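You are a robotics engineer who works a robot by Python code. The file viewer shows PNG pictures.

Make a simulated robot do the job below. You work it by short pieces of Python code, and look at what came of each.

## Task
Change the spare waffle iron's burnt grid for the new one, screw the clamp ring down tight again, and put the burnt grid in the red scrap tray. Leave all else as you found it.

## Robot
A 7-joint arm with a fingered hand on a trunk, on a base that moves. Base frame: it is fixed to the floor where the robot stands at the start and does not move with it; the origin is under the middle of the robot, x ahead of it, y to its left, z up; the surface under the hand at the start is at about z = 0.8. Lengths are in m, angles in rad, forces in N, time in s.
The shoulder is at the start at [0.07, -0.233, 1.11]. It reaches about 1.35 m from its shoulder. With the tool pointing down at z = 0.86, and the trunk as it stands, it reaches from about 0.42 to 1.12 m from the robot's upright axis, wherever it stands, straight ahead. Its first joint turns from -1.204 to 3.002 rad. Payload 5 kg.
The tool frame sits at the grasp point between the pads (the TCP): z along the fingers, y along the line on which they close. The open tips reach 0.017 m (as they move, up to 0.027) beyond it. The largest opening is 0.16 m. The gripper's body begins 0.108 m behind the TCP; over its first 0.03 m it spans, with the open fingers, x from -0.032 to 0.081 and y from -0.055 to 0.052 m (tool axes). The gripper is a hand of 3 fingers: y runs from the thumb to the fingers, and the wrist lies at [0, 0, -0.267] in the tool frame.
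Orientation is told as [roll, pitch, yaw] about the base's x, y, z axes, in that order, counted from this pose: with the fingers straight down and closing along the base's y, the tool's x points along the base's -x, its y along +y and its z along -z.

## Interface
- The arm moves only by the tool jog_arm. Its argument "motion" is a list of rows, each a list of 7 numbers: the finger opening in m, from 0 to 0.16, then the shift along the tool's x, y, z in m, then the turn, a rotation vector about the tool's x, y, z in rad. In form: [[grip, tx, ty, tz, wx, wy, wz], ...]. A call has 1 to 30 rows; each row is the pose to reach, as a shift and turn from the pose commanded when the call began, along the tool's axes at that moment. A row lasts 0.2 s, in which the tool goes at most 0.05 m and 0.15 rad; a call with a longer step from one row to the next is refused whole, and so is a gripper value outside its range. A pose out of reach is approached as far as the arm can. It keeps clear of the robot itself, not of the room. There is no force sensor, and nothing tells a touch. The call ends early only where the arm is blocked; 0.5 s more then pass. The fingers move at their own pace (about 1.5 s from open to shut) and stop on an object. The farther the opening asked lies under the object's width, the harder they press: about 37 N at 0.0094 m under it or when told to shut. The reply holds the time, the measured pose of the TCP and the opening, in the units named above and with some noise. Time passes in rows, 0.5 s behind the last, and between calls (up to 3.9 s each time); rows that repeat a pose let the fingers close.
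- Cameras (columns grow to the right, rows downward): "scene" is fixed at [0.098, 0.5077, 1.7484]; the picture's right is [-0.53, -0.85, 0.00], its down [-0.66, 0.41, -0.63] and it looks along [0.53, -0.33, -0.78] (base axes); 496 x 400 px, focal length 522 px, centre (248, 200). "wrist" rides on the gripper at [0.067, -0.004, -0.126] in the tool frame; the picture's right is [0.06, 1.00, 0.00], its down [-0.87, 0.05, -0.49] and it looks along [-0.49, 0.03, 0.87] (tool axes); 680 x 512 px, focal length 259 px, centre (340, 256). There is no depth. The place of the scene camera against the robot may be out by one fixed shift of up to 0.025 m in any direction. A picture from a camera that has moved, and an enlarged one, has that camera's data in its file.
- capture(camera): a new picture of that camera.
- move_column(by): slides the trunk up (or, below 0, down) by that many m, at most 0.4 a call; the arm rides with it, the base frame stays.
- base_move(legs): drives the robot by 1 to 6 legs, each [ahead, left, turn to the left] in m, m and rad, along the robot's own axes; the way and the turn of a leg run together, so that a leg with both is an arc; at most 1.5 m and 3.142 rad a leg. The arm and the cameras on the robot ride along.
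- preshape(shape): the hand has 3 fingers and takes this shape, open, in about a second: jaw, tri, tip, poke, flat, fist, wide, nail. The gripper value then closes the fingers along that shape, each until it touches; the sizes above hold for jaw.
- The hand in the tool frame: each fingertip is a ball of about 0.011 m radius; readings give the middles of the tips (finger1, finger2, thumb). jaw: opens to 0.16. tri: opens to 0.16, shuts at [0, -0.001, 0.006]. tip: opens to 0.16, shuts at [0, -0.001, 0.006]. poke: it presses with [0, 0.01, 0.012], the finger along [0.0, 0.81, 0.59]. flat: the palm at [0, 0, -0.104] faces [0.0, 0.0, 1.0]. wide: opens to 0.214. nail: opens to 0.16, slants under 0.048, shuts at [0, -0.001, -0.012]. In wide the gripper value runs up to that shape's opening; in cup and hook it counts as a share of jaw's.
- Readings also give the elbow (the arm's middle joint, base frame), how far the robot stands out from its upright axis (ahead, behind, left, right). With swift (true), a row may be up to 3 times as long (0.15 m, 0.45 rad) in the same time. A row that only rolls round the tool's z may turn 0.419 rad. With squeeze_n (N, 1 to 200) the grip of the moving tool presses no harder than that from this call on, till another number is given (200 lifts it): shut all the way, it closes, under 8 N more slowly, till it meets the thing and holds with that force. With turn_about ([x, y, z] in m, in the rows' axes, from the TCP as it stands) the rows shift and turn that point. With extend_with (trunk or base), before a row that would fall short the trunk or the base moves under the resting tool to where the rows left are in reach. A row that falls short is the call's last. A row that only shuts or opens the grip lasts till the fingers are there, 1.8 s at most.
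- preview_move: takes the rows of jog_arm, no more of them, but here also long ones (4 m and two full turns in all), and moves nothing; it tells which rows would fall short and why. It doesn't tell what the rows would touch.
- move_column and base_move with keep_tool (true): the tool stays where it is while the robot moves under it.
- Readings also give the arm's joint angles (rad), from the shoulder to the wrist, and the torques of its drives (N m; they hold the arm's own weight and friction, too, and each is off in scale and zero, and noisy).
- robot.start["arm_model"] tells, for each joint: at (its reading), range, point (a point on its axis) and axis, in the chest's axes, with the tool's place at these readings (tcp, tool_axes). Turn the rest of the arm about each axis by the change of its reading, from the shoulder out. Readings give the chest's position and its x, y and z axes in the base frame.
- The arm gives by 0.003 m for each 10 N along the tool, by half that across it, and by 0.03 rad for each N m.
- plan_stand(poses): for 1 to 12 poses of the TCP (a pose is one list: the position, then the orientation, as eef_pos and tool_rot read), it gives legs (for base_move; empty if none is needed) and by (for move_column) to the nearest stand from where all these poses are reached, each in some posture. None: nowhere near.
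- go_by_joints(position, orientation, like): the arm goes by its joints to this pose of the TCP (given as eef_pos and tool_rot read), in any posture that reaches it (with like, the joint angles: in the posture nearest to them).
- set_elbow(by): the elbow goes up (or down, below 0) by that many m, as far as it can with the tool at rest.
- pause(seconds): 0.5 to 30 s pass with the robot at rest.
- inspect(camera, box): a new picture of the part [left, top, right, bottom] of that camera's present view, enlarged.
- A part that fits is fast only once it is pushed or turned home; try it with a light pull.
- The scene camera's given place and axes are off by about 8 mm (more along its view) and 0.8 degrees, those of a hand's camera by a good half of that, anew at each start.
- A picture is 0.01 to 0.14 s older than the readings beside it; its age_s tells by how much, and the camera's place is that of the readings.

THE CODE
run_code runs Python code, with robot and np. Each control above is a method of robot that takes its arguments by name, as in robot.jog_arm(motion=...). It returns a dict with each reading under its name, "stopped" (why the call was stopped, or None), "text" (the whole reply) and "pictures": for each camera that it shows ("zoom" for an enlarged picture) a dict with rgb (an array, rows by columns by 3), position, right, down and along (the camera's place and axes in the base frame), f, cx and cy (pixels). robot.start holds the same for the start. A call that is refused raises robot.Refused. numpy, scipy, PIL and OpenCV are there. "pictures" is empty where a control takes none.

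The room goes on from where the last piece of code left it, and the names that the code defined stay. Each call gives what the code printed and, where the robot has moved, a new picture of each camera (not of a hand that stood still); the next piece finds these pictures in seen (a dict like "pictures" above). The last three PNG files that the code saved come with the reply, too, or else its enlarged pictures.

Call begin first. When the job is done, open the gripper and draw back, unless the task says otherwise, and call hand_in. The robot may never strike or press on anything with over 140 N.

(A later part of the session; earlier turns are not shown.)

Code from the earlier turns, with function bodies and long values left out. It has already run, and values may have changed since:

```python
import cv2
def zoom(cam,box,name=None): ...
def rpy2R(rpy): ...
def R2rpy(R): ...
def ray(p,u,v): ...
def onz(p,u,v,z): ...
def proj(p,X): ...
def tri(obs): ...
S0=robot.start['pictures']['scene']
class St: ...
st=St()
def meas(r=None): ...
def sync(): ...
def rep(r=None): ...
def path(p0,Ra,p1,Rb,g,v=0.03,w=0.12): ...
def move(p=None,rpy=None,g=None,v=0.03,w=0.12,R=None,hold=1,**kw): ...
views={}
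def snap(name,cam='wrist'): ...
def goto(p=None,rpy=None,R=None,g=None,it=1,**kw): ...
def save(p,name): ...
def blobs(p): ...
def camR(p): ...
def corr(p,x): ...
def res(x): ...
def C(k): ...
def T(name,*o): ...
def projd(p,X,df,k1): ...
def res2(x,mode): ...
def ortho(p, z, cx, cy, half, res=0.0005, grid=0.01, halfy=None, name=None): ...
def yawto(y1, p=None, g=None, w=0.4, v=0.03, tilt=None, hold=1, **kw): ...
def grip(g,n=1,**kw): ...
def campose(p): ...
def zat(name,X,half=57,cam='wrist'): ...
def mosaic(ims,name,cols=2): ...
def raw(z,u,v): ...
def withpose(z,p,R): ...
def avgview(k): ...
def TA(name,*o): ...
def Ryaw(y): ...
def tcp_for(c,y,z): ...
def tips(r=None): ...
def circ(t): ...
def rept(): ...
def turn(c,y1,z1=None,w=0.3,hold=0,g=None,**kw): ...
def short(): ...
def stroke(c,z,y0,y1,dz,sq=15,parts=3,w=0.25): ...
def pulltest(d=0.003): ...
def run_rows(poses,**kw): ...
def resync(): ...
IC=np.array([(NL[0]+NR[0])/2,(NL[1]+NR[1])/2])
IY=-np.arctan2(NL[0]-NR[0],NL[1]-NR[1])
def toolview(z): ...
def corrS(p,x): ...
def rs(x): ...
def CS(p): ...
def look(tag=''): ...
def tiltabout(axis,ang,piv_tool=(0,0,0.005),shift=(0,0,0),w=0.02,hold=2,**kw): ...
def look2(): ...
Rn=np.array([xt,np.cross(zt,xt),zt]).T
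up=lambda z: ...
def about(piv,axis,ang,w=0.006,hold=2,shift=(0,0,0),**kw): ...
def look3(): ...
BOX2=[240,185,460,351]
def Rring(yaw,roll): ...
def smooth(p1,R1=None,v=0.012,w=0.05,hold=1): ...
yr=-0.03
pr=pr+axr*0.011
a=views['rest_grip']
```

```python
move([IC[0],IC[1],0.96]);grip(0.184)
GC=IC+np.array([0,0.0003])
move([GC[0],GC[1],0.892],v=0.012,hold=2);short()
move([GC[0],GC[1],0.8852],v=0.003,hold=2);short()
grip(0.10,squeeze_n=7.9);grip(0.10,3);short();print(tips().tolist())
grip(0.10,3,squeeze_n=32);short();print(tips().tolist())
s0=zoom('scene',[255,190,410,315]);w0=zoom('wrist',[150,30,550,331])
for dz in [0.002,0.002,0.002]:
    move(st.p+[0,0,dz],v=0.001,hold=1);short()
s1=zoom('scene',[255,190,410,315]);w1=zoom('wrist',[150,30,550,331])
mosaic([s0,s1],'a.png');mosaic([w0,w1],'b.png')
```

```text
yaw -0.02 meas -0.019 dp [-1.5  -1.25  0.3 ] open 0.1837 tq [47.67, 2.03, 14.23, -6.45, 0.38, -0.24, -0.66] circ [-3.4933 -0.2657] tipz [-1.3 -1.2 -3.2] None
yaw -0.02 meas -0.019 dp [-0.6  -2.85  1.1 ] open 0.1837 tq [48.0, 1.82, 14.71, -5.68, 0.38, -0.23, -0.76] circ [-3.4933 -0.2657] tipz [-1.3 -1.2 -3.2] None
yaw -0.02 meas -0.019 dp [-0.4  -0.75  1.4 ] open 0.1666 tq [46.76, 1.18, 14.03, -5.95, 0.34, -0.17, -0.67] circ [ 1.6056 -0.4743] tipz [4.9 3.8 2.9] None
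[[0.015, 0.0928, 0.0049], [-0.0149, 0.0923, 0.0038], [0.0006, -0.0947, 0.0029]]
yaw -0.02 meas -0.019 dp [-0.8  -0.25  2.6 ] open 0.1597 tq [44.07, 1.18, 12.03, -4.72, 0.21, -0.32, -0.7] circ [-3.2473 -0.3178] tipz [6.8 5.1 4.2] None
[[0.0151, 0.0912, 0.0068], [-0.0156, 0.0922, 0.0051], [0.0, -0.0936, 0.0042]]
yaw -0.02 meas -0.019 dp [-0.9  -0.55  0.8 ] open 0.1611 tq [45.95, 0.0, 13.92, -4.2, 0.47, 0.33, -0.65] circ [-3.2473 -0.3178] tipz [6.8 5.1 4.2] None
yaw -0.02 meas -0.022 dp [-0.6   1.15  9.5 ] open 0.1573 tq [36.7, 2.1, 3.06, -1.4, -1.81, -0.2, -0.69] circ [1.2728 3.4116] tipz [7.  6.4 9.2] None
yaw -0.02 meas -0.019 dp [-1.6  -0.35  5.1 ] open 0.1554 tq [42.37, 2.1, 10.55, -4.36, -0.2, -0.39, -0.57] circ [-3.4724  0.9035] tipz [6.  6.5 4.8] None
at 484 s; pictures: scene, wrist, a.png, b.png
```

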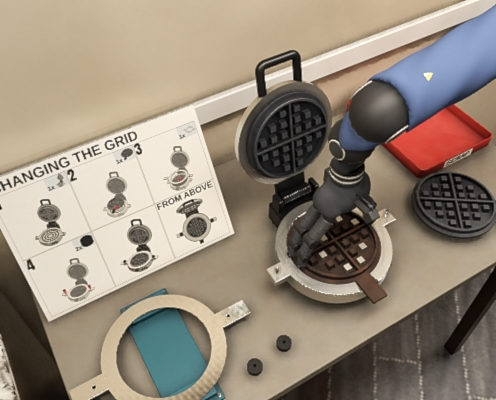

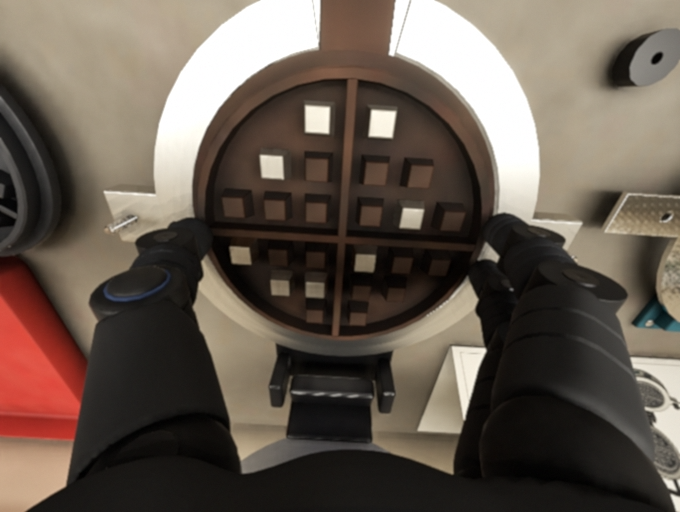

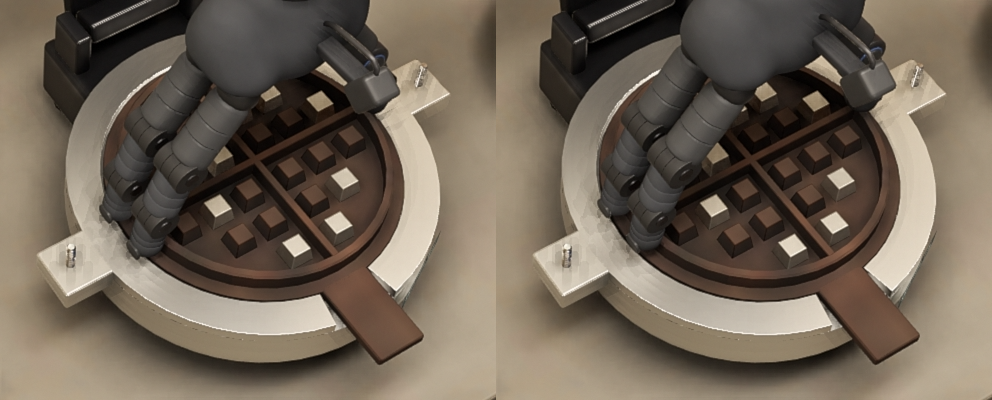

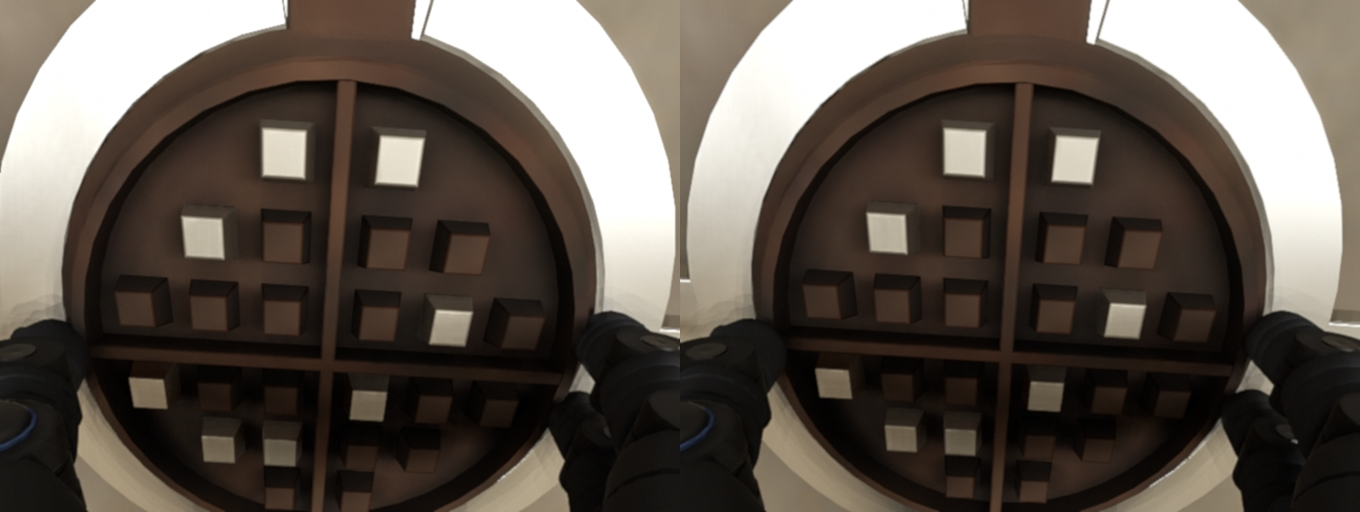

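```python
grip(0.184,squeeze_n=200);move([IC[0],IC[1],0.97],v=0.015)
move([0.42,0.25,1.12]);move([0.38,0.29,1.14],R=Rn,w=0.1,hold=3)
ims=[]
for g in [0.20,0.186,0.166,0.15]:
    grip(g);grip(g,2);print(g,st.last['opening'],tips().tolist())
    ims.append(up(zat('w',st.p-st.R[:,2]*0.04,half=100,cam='scene')))
mosaic(ims,'a.png')
```

```text
0.2 0.1987 [[0.0148, 0.1098, -0.0071], [-0.0149, 0.1109, -0.0072], [-0.0003, -0.1115, -0.0088]]
0.186 0.1854 [[0.0152, 0.1038, -0.0026], [-0.0152, 0.1026, -0.0004], [0.0001, -0.1044, -0.0027]]
0.166 0.1621 [[0.0146, 0.0929, 0.0047], [-0.016, 0.0935, 0.0049], [0.0003, -0.0951, 0.0045]]
0.15 0.1491 [[0.0143, 0.0857, 0.0057], [-0.0144, 0.0857, 0.0072], [0.0002, -0.0865, 0.006]]
at 500 s; pictures: scene, wrist, a.png
```

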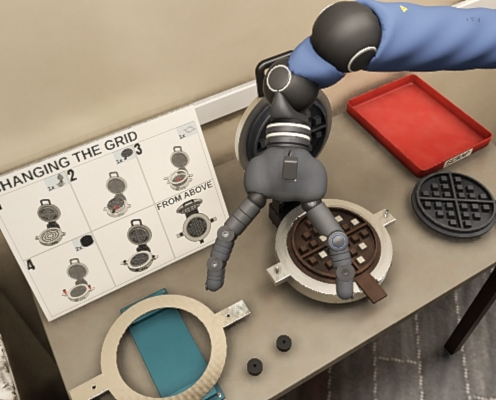

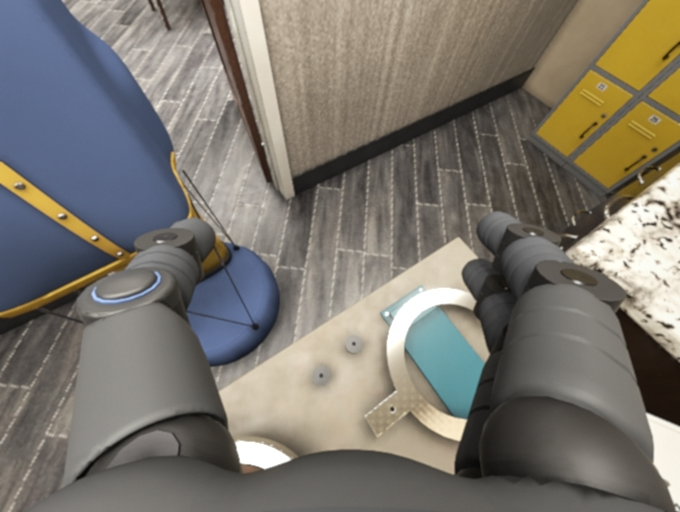

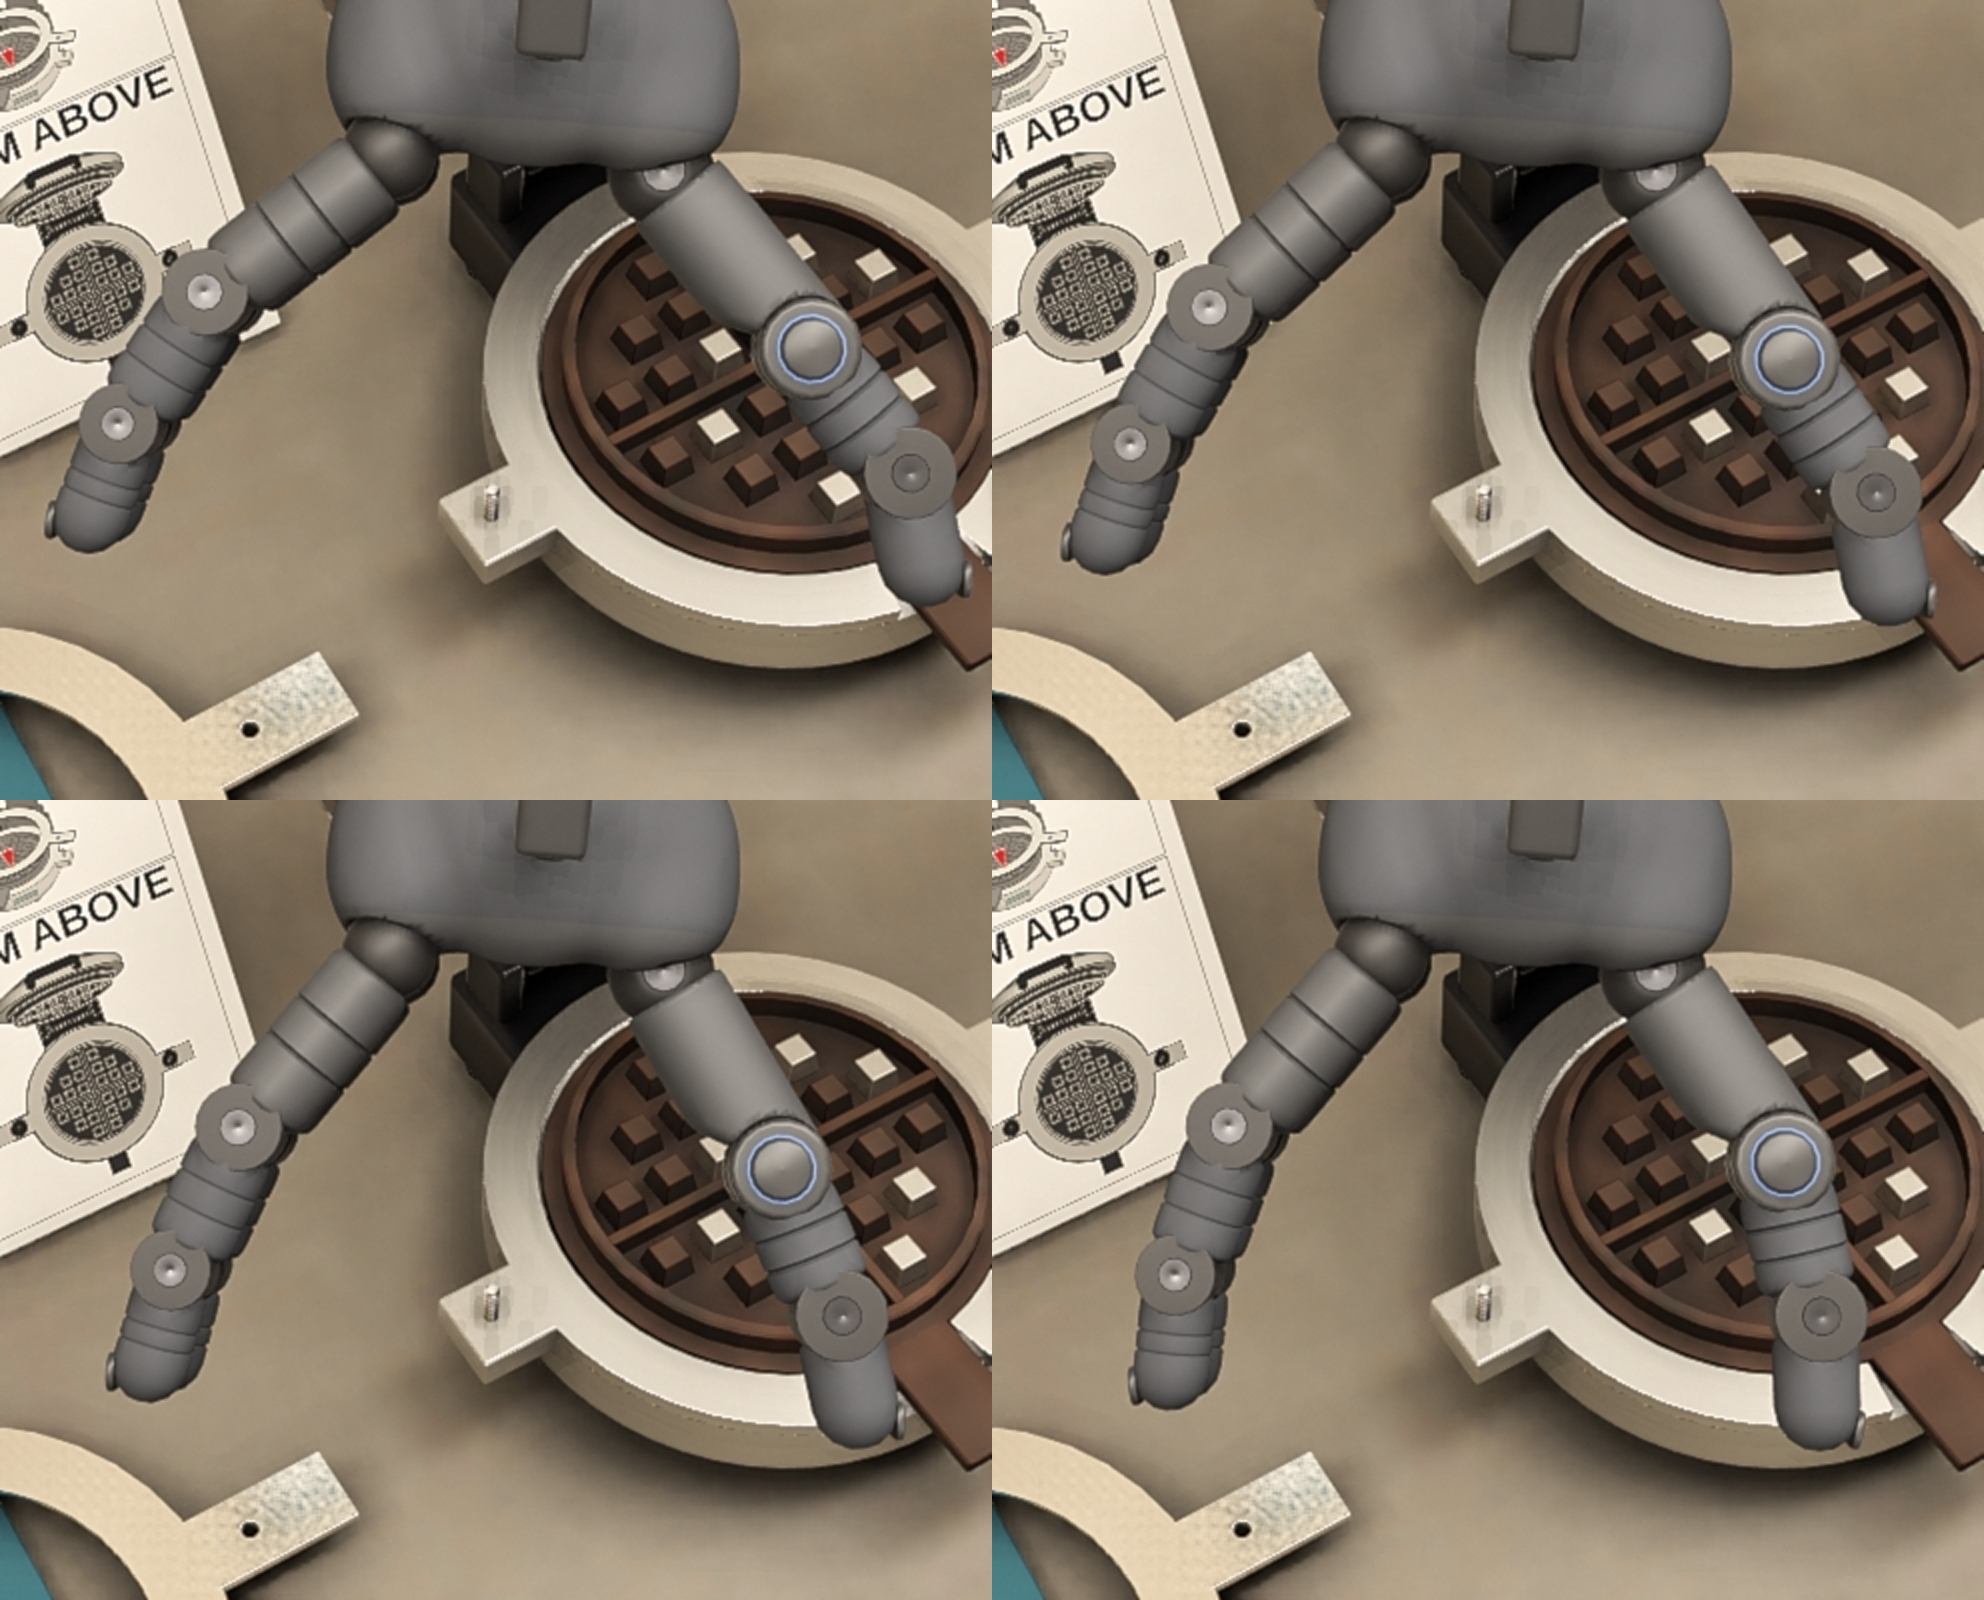

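```python
move([0.42,0.2,1.08],R=Ryaw(0),w=0.1);st.yaw=0
st.last=robot.preshape(shape='jaw');st.g=0.16;grip(0.08)
Tb=np.array([0.395,0.0505,0.868])
move([0.40,0.0505,0.925],hold=3);t0=zat('t0',Tb+[0.01,0,0],half=110)
yawto(np.pi/2,hold=3);t1=zat('t1',Tb+[0.01,0,0],half=110)
yawto(np.pi,hold=3);t2=zat('t2',Tb+[0.01,0,0],half=110)
mosaic([t0,t1,t2],'a.png')
```

```text
at 512 s; pictures: scene, wrist, a.png
```

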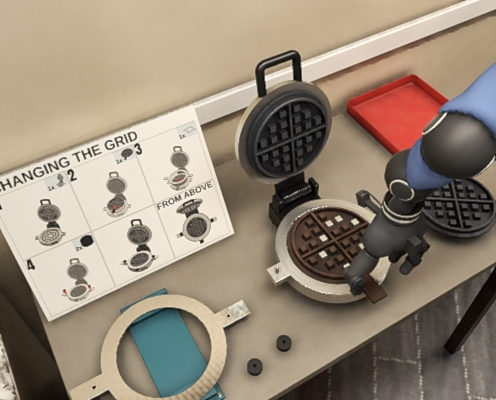

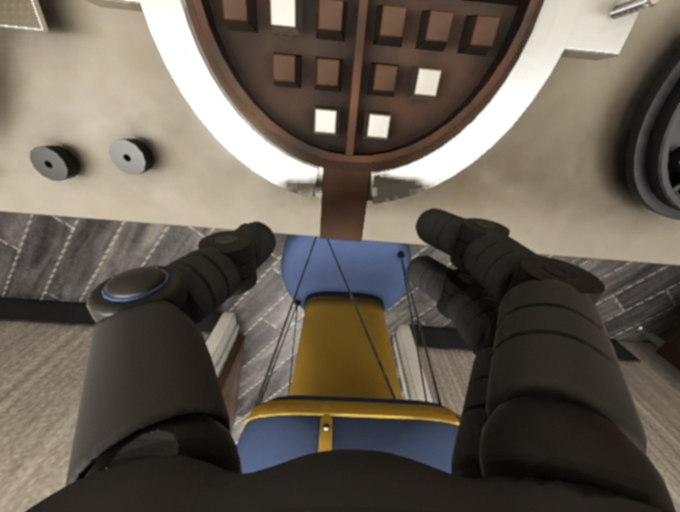

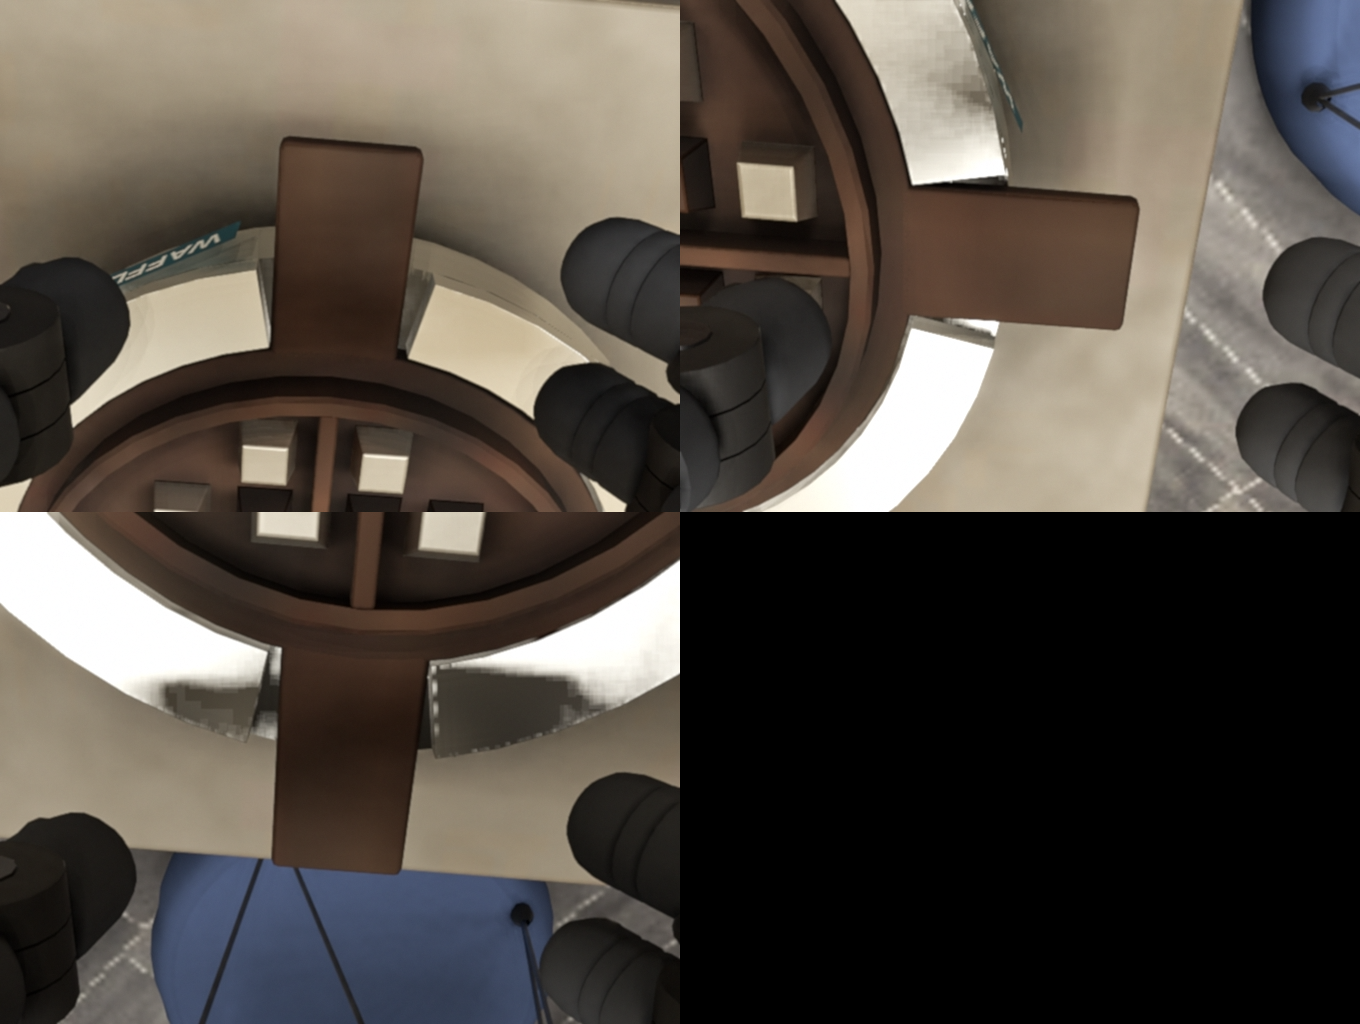

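```python
TA('tab corner R(-y)',('t0',280,152),('t1',458,211),('t2',401,361))
TA('tab corner L(+y)',('t0',422,163),('t1',440,329),('t2',273,352))
TA('notch inner R',('t0',270,350),('t1',232,185),('t2',429,149))
TA('notch inner L',('t0',408,360),('t1',231,326),('t2',268,137))
TA('notch outer R',('t0',256,270),('t1',322,176),('t2',438,246))
TA('notch outer L',('t0',434,285),('t1',312,347),('t2',245,229))
TA('pyr R',('t0',265,466),('t1',88,191))
TA('pyr R corner front-right',('t0',243,447),('t1',118,163),('t2',480,38))
TA('rib end',('t0',328,418),('t1',169,267),('t2',363,96))
```

```text
tab corner R(-y) [0.379  0.0347 0.8725] [-1.9 -0.5] [-3.6 -2.5] [-3.7  3. ]
tab corner L(+y) [0.3794 0.067  0.871 ] [-4.  -2.9] [-3.2  1.9] [-1.8  0.9]
notch inner R [0.4318 0.0332 0.87  ] [-2.7 -1.4] [-2.8  0.6] [-2.7  1.3]
notch inner L [0.4323 0.0697 0.8702] [-3.3 -1.5] [-1.8  1. ] [-3.   0.8]
notch outer R [0.4099 0.0291 0.8706] [-3.4  1.8] [ 1.5 -1.6] [-5.1 -0. ]
notch outer L [0.4109 0.0744 0.8696] [-1.7 -0.2] [0.1 0.4] [-1.4 -0.2]
pyr R [0.4619 0.0338 0.8804] [-1.1 -1.3] [-1.4  1.6]
pyr R corner front-right [0.4557 0.0271 0.8804] [-3.6 -2.5] [-5.6  1.2] [-4.3  2.9]
rib end [0.4442 0.0494 0.8826] [-2.6 -0.4] [-0.5  0.6] [-2.8  0. ]
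at 512 s; pictures: none, as the robot has not moved
```

```python
def tq(n=4):
    T=[]
    for i in range(n): st.last=robot.pause(seconds=0.5);T.append(st.last['joint torques'])
    return np.mean(T,0)
yt=IY+0.29
yawto(yt,g=0.052)
MID=np.array([-0.0075,-0.0005,0.0053])
tb=np.array([0.392,0.0510,0.8668]);ptab=tb-Ryaw(yt)@MID
move(ptab+[0,0,0.02],v=0.012);move(ptab-[0,0,0.003],v=0.005);move(ptab,v=0.001,hold=2);short();T0=tq();print(T0)
a=zat('tb0',tb,half=80)
grip(0.0,squeeze_n=7.9);grip(0.0,3);short();print(tips().tolist());T1=tq();print(T1-T0)
b=zat('tb1',tb,half=80);s0=zoom('scene',[300,230,420,327])
for i in range(3):
    move(st.p+[0,0,0.0015],v=0.001,hold=1);short();print(tq()-T0)
c=zat('tb2',tb+[0,0,0.0045],half=80);s1=zoom('scene',[300,230,420,327])
mosaic([a,b,c],'a.png');mosaic([s0,s1],'b.png')
```

```text
yaw 0.27 meas 0.270 dp [-0.2363  0.2085  0.9   ] open 0.0519 tq [43.07, 0.77, 13.34, -4.69, 0.21, -0.28, -0.64] circ [0.0359 0.3839] tipz [6.2 6.4 5.6] None
[43.225   1.5975 13.4475 -4.705   0.2325 -0.215  -0.6675]
yaw 0.27 meas 0.270 dp [-0.2363  0.2085  0.7   ] open 0.0235 tq [43.36, 2.16, 13.03, -4.84, 0.09, -0.03, -0.65] circ [-9.5553 -2.0185] tipz [4.8 6.3 4.7] None
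[[0.0149, 0.0084, 0.0048], [-0.015, 0.024, 0.0063], [-0.0002, -0.0269, 0.0047]]
[ 0.025  -0.27    0.0725  0.1325  0.05   -0.08    0.09  ]
yaw 0.27 meas 0.270 dp [-0.2363 -0.1915 -0.2   ] open 0.0198 tq [43.53, 2.0, 14.07, -5.35, 0.19, -0.23, -0.64] circ [-10.221   -1.6904] tipz [6.6 7.  4.2] None
[ 0.6575  0.0575  0.64   -0.54   -0.1725 -0.0325  0.075 ]
yaw 0.27 meas 0.270 dp [-0.8363 -0.3915 -0.3   ] open 0.0196 tq [43.78, 1.04, 15.25, -4.42, 0.38, 0.23, -0.64] circ [-10.4043  -2.8702] tipz [4.8 7.4 4.5] None
[ 1.235  -0.045   1.2375  0.2225  0.2175  0.4675  0.05  ]
yaw 0.27 meas 0.270 dp [-0.6363 -0.3915 -0.2   ] open 0.0194 tq [44.77, 2.48, 14.83, -5.73, 0.13, -0.22, -0.63] circ [-10.6111  -2.9357] tipz [4.1 7.4 4.5] None
[ 1.5825  0.2975  1.2425 -1.0125 -0.12   -0.1     0.0375]
at 534 s; pictures: scene, wrist, a.png, b.png
```

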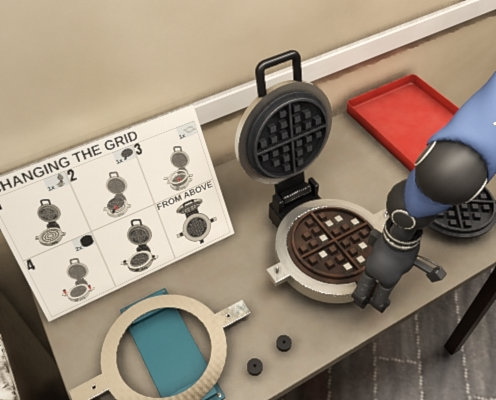

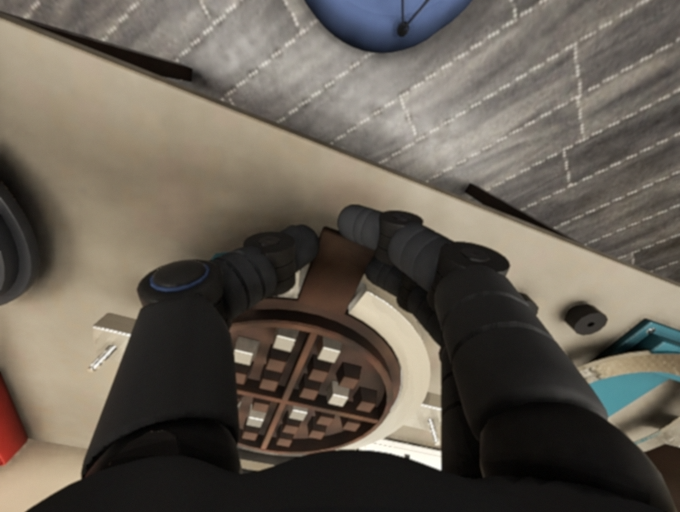

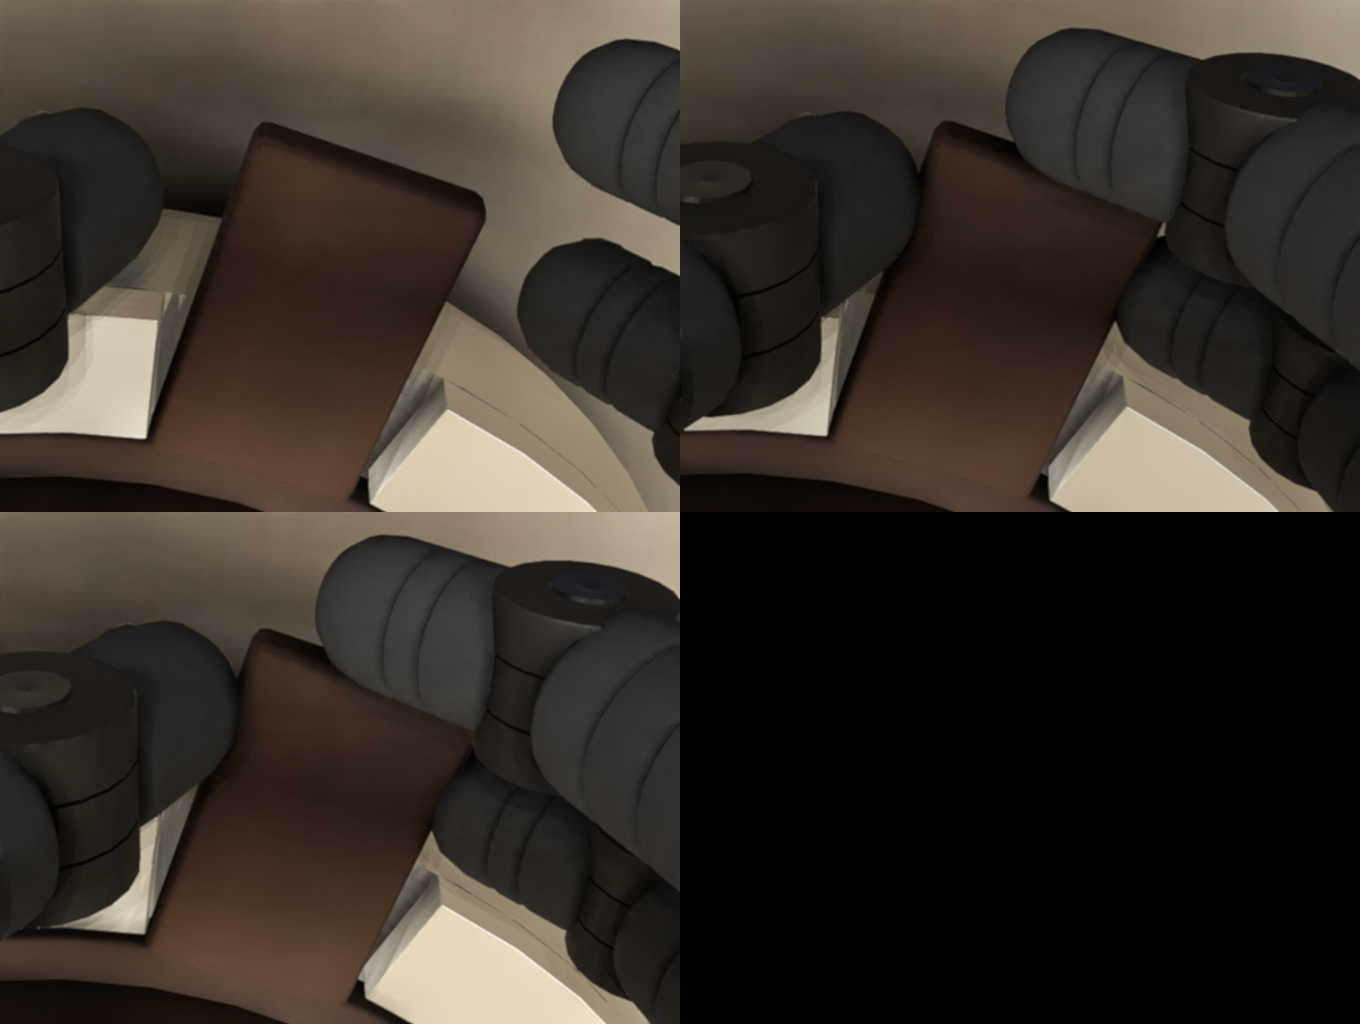

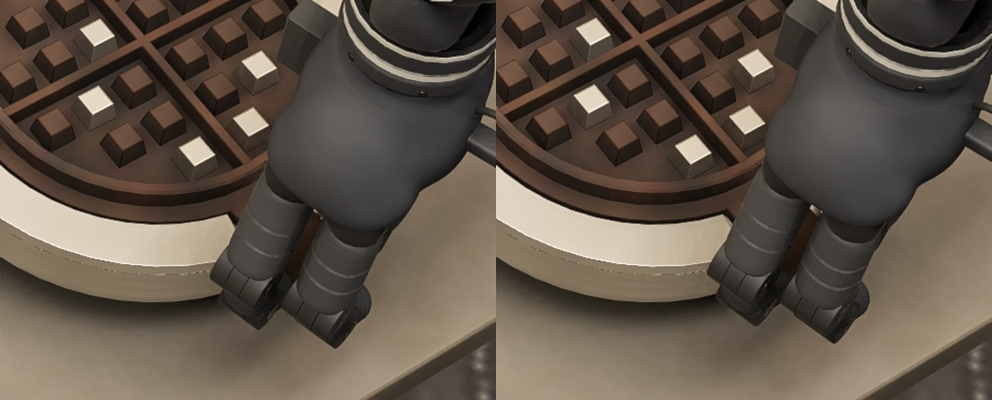

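```python
ims=[]
BOX3=[280,200,400,290]
for sq in [7.9,5,4,3,2.3,1.7,1.2]:
    grip(0.0,4,squeeze_n=sq);t=tq(3)-T0;print(sq,st.last['opening'],t,tips().tolist())
    ims.append(cv2.resize(zoom('wrist',BOX3)['rgb'],None,fx=0.7,fy=0.7))
    if t[0]<0.4 and t[2]<0.4: break
mosaic(ims,'a.png',cols=4)
```

```text
7.9 0.0191 [ 1.2283  0.1658  1.2925 -0.915  -0.0758 -0.0883  0.0708] [[0.0151, 0.005, 0.0052], [-0.0155, 0.0233, 0.0074], [0.0005, -0.0272, 0.0045]]
5 0.0184 [ 1.515   0.1858  1.3625 -0.7317 -0.0925 -0.0483  0.0308] [[0.0149, 0.0058, 0.0055], [-0.0146, 0.0252, 0.0067], [0.0005, -0.0272, 0.0045]]
4 0.0197 [ 1.1883  0.3725  1.0092 -0.885  -0.0858 -0.085   0.0208] [[0.015, 0.0074, 0.0062], [-0.0146, 0.0252, 0.0067], [0.0005, -0.0274, 0.0049]]
3 0.0201 [ 0.7883  0.5558  1.0192 -0.7117 -0.0725 -0.0817  0.0175] [[0.015, 0.0074, 0.0062], [-0.0146, 0.0252, 0.0067], [0.0005, -0.0274, 0.0049]]
2.3 0.021 [ 0.605   0.5792  0.5125 -0.4417 -0.2525  0.0017  0.0042] [[0.015, 0.0074, 0.0062], [-0.0146, 0.0252, 0.0067], [0.0005, -0.0274, 0.0049]]
1.7 0.0195 [ 0.1617 -0.0542  0.2292 -0.3783 -0.3058  0.005   0.0708] [[0.015, 0.0074, 0.0062], [-0.0146, 0.0252, 0.0067], [0.0005, -0.0274, 0.0049]]
at 548 s; pictures: scene, wrist, a.png
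```

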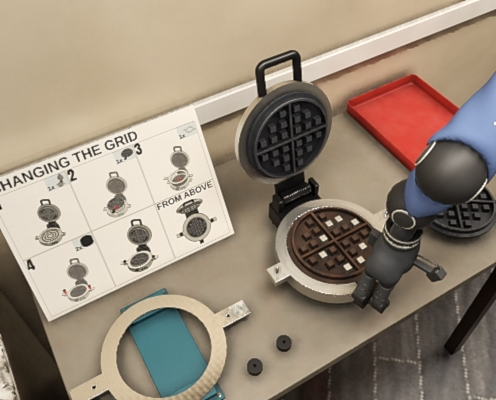

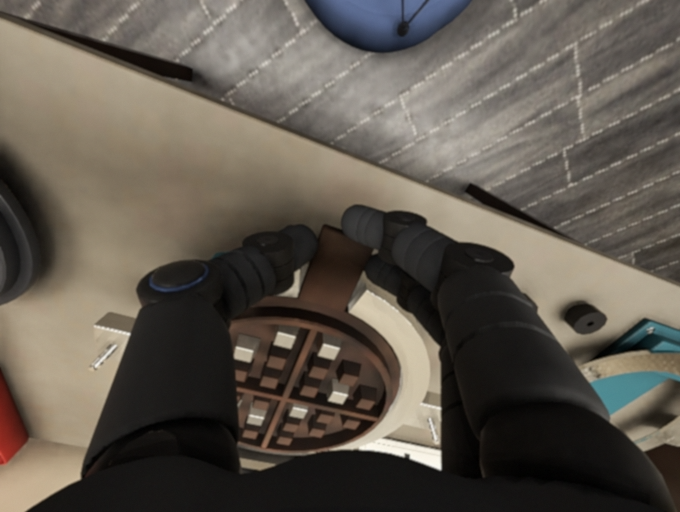

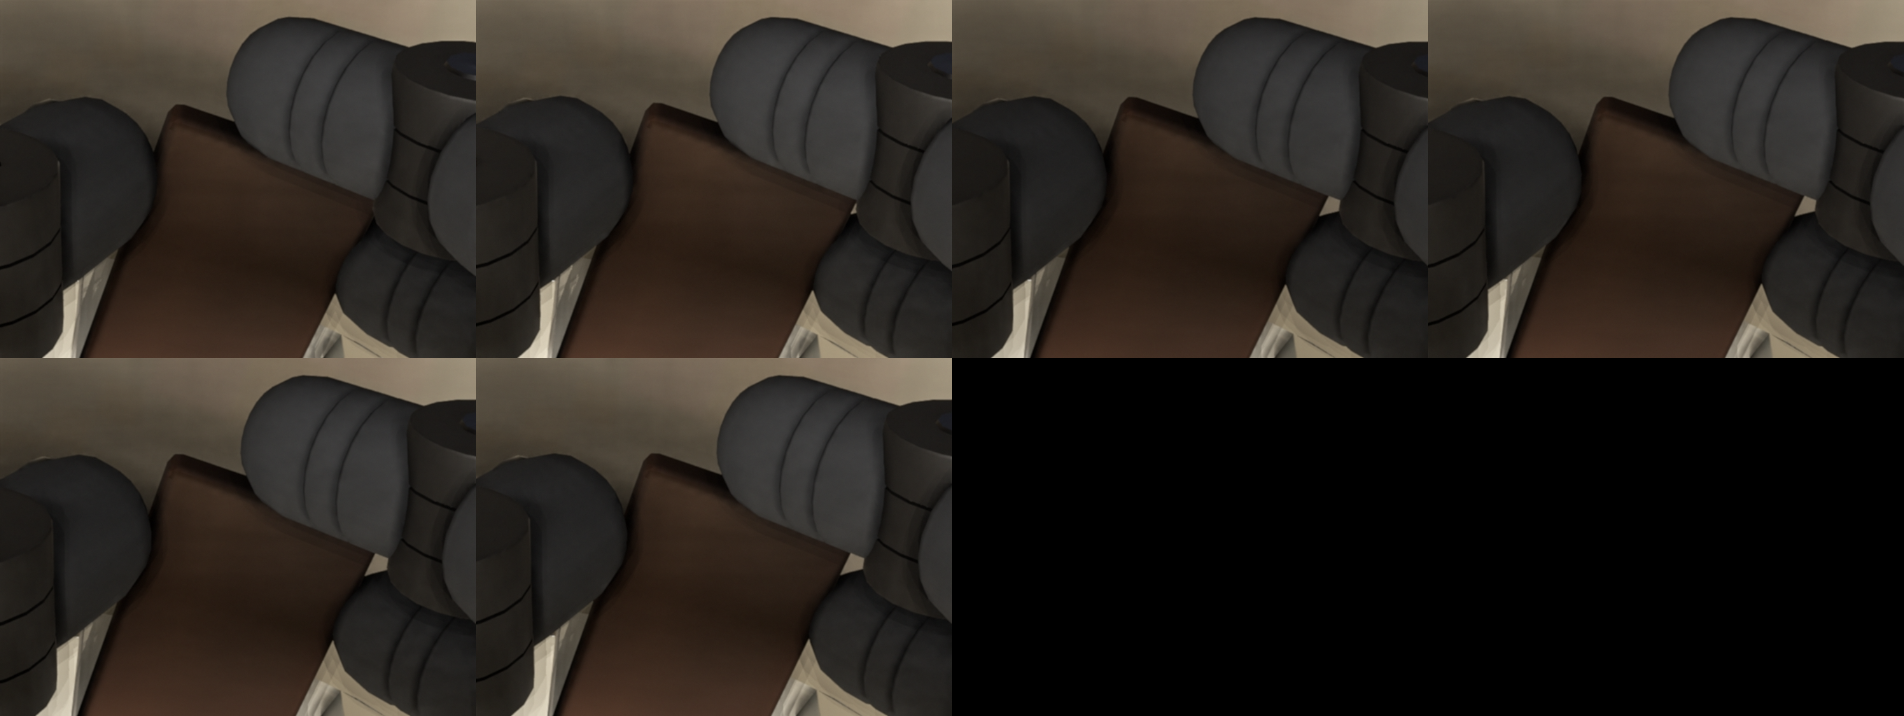

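```python
grip(0.055,squeeze_n=200);move(st.p+[0,0,0.08],v=0.012)
st.last=robot.preshape(shape='wide');st.g=0.214
NG=np.array([0.4905,-0.2762])
yawto(0.55,[NG[0],NG[1],0.95]);move([NG[0],NG[1],0.89],v=0.015,hold=3);n0=zat('n0',[NG[0]-0.02,NG[1]-0.02,0.825],half=250)
move([NG[0],NG[1],0.93]);yawto(0.55+np.pi);move([NG[0],NG[1],0.89],v=0.015,hold=3);n1=zat('n1',[NG[0]-0.02,NG[1]-0.02,0.825],half=250)
ortho(avgview('n0'),0.823,0.48,-0.29,0.125,res=0.0003,grid=0.02,name='a.png');ortho(avgview('n1'),0.823,0.48,-0.29,0.125,res=0.0003,grid=0.02,name='b.png');
```

```text
at 561 s; pictures: scene, wrist, a.png, b.png
```

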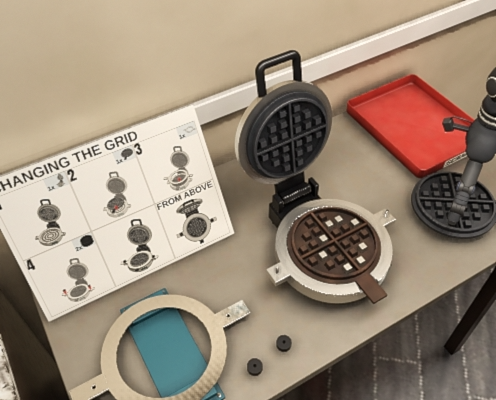

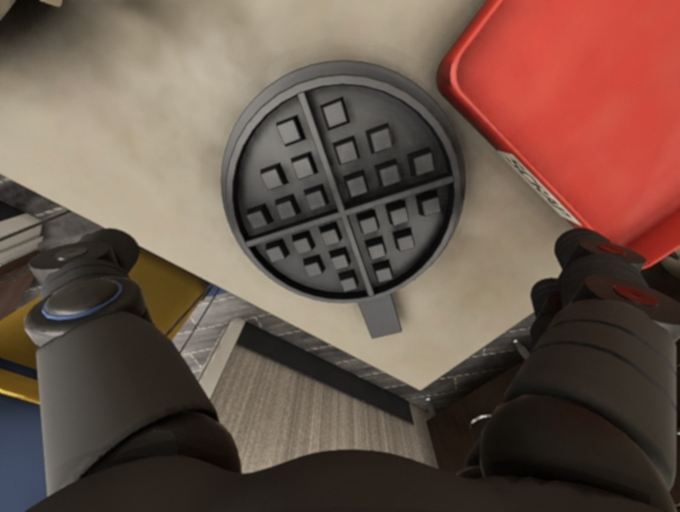

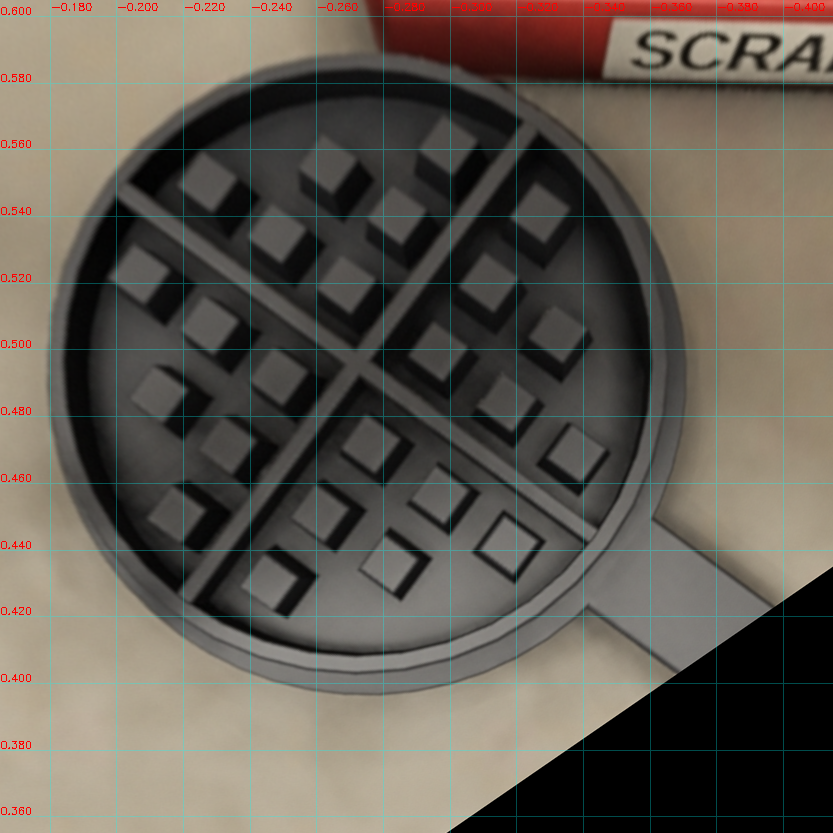

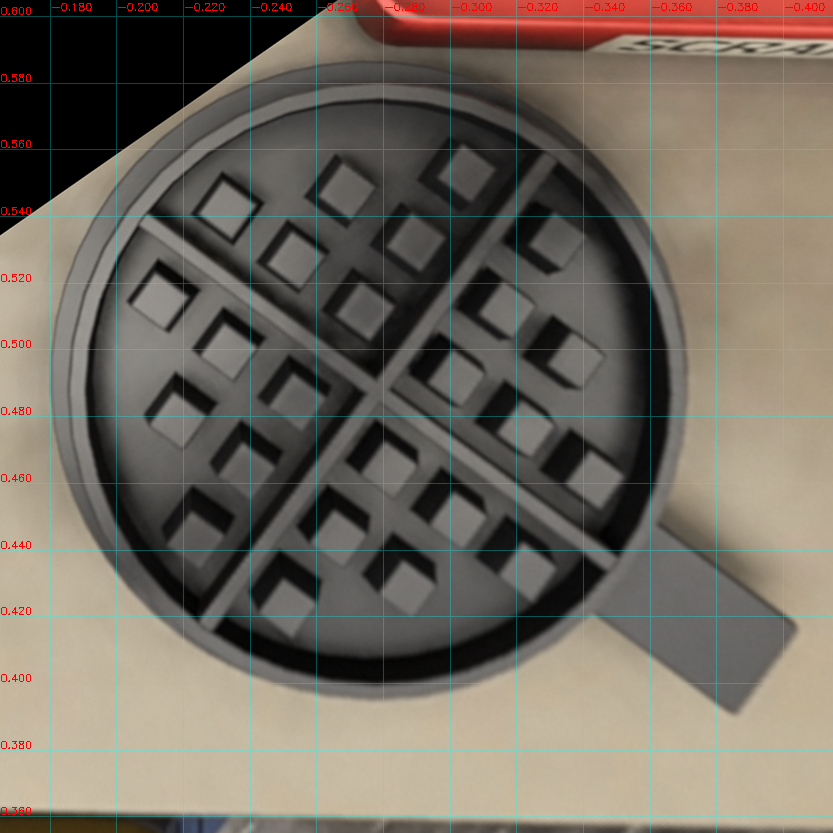

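```python
NG=np.array([0.4916,-0.2756])
move([NG[0],NG[1],0.92]);yawto(0.55,g=0.208)
move([NG[0],NG[1],0.835],v=0.012,hold=1);move([NG[0],NG[1],0.8165],v=0.005,hold=2);short()
move([NG[0],NG[1],0.8178],v=0.001,hold=2);T0=tq();print(T0)
grip(0.10,squeeze_n=7.9);grip(0.10,3);short();print(tips().tolist())
grip(0.10,3,squeeze_n=22);short();print(tips().tolist(),tq(3)-T0)
w0=zoom('wrist',[120,20,560,351]);s0=zoom('scene',[400,150,496,245])
for i in range(4):
    move(st.p+[0,0,0.0015],v=0.001,hold=1);short();print('   ',tq(3)-T0)
w1=zoom('wrist',[120,20,560,351]);s1=zoom('scene',[400,150,496,245])
mosaic([w0,w1],'a.png');mosaic([s0,s1],'b.png')
```

```text
yaw 0.55 meas 0.553 dp [-0.5 -0.7  0.7] open 0.2087 tq [40.02, -12.38, 14.5, -2.48, 0.23, -0.28, -0.54] circ [-1.5454  0.5103] tipz [-10.   -8.8 -12.4] None
[ 40.275  -13.325   15.2675  -2.6125   0.2525  -0.1575  -0.62  ]
yaw 0.55 meas 0.553 dp [ 0.  -2.6  1.7] open 0.1829 tq [38.9, -13.75, 15.08, -2.58, 0.89, -0.25, -0.63] circ [-5.074  -0.3384] tipz [-1.  -1.  -2.5] None
[[0.0154, 0.1015, -0.001], [-0.0146, 0.1031, -0.001], [-0.0002, -0.1041, -0.0025]]
yaw 0.55 meas 0.553 dp [-0.1 -2.3  2.1] open 0.1825 tq [38.62, -14.4, 14.3, -3.02, 0.65, -0.43, -0.6] circ [ 0.7824 -0.953 ] tipz [ 0.4 -1.1 -1.7] None
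[[0.0151, 0.1015, 0.0004], [-0.0149, 0.1013, -0.0011], [0.0002, -0.1044, -0.0017]] [-2.0017 -0.2283 -0.9508 -0.4108  0.4608 -0.1992 -0.0133]
yaw 0.55 meas 0.553 dp [-0.3 -2.4  0.9] open 0.1824 tq [38.54, -12.13, 14.55, -2.15, 0.34, 0.09, -0.65] circ [ 0.7824 -0.953 ] tipz [ 0.4 -1.1 -1.7] None
    [-1.505  -0.2583 -0.4408  0.6692  0.2042  0.4742  0.0233]
yaw 0.55 meas 0.553 dp [-0.7 -1.9 -0.4] open 0.1824 tq [40.12, -13.14, 15.99, -3.08, 0.87, -0.22, -0.63] circ [ 0.7824 -0.953 ] tipz [ 0.4 -1.1 -1.7] None
    [ 1.0317 -0.415   1.0492 -0.6042  0.7642 -0.0492  0.02  ]
yaw 0.55 meas 0.553 dp [-0.8 -1.6 -1.4] open 0.1824 tq [43.61, -13.53, 17.75, -2.87, 0.35, -0.01, -0.57] circ [ 3.99   -0.1291] tipz [-0.6 -1.1 -1.7] None
    [ 3.535  -0.2283  2.5325 -1.1808  0.0442  0.0042  0.0267]
yaw 0.55 meas 0.553 dp [ 0.8 -1.  -1.8] open 0.182 tq [43.93, -14.26, 17.72, -3.75, 0.24, -0.21, -0.66] circ [ 3.99   -0.1291] tipz [-0.6 -1.1 -1.7] None
    [ 3.425  -0.045   2.4625 -0.6308  0.0442 -0.0392 -0.0233]
at 585 s; pictures: scene, wrist, a.png, b.png
```

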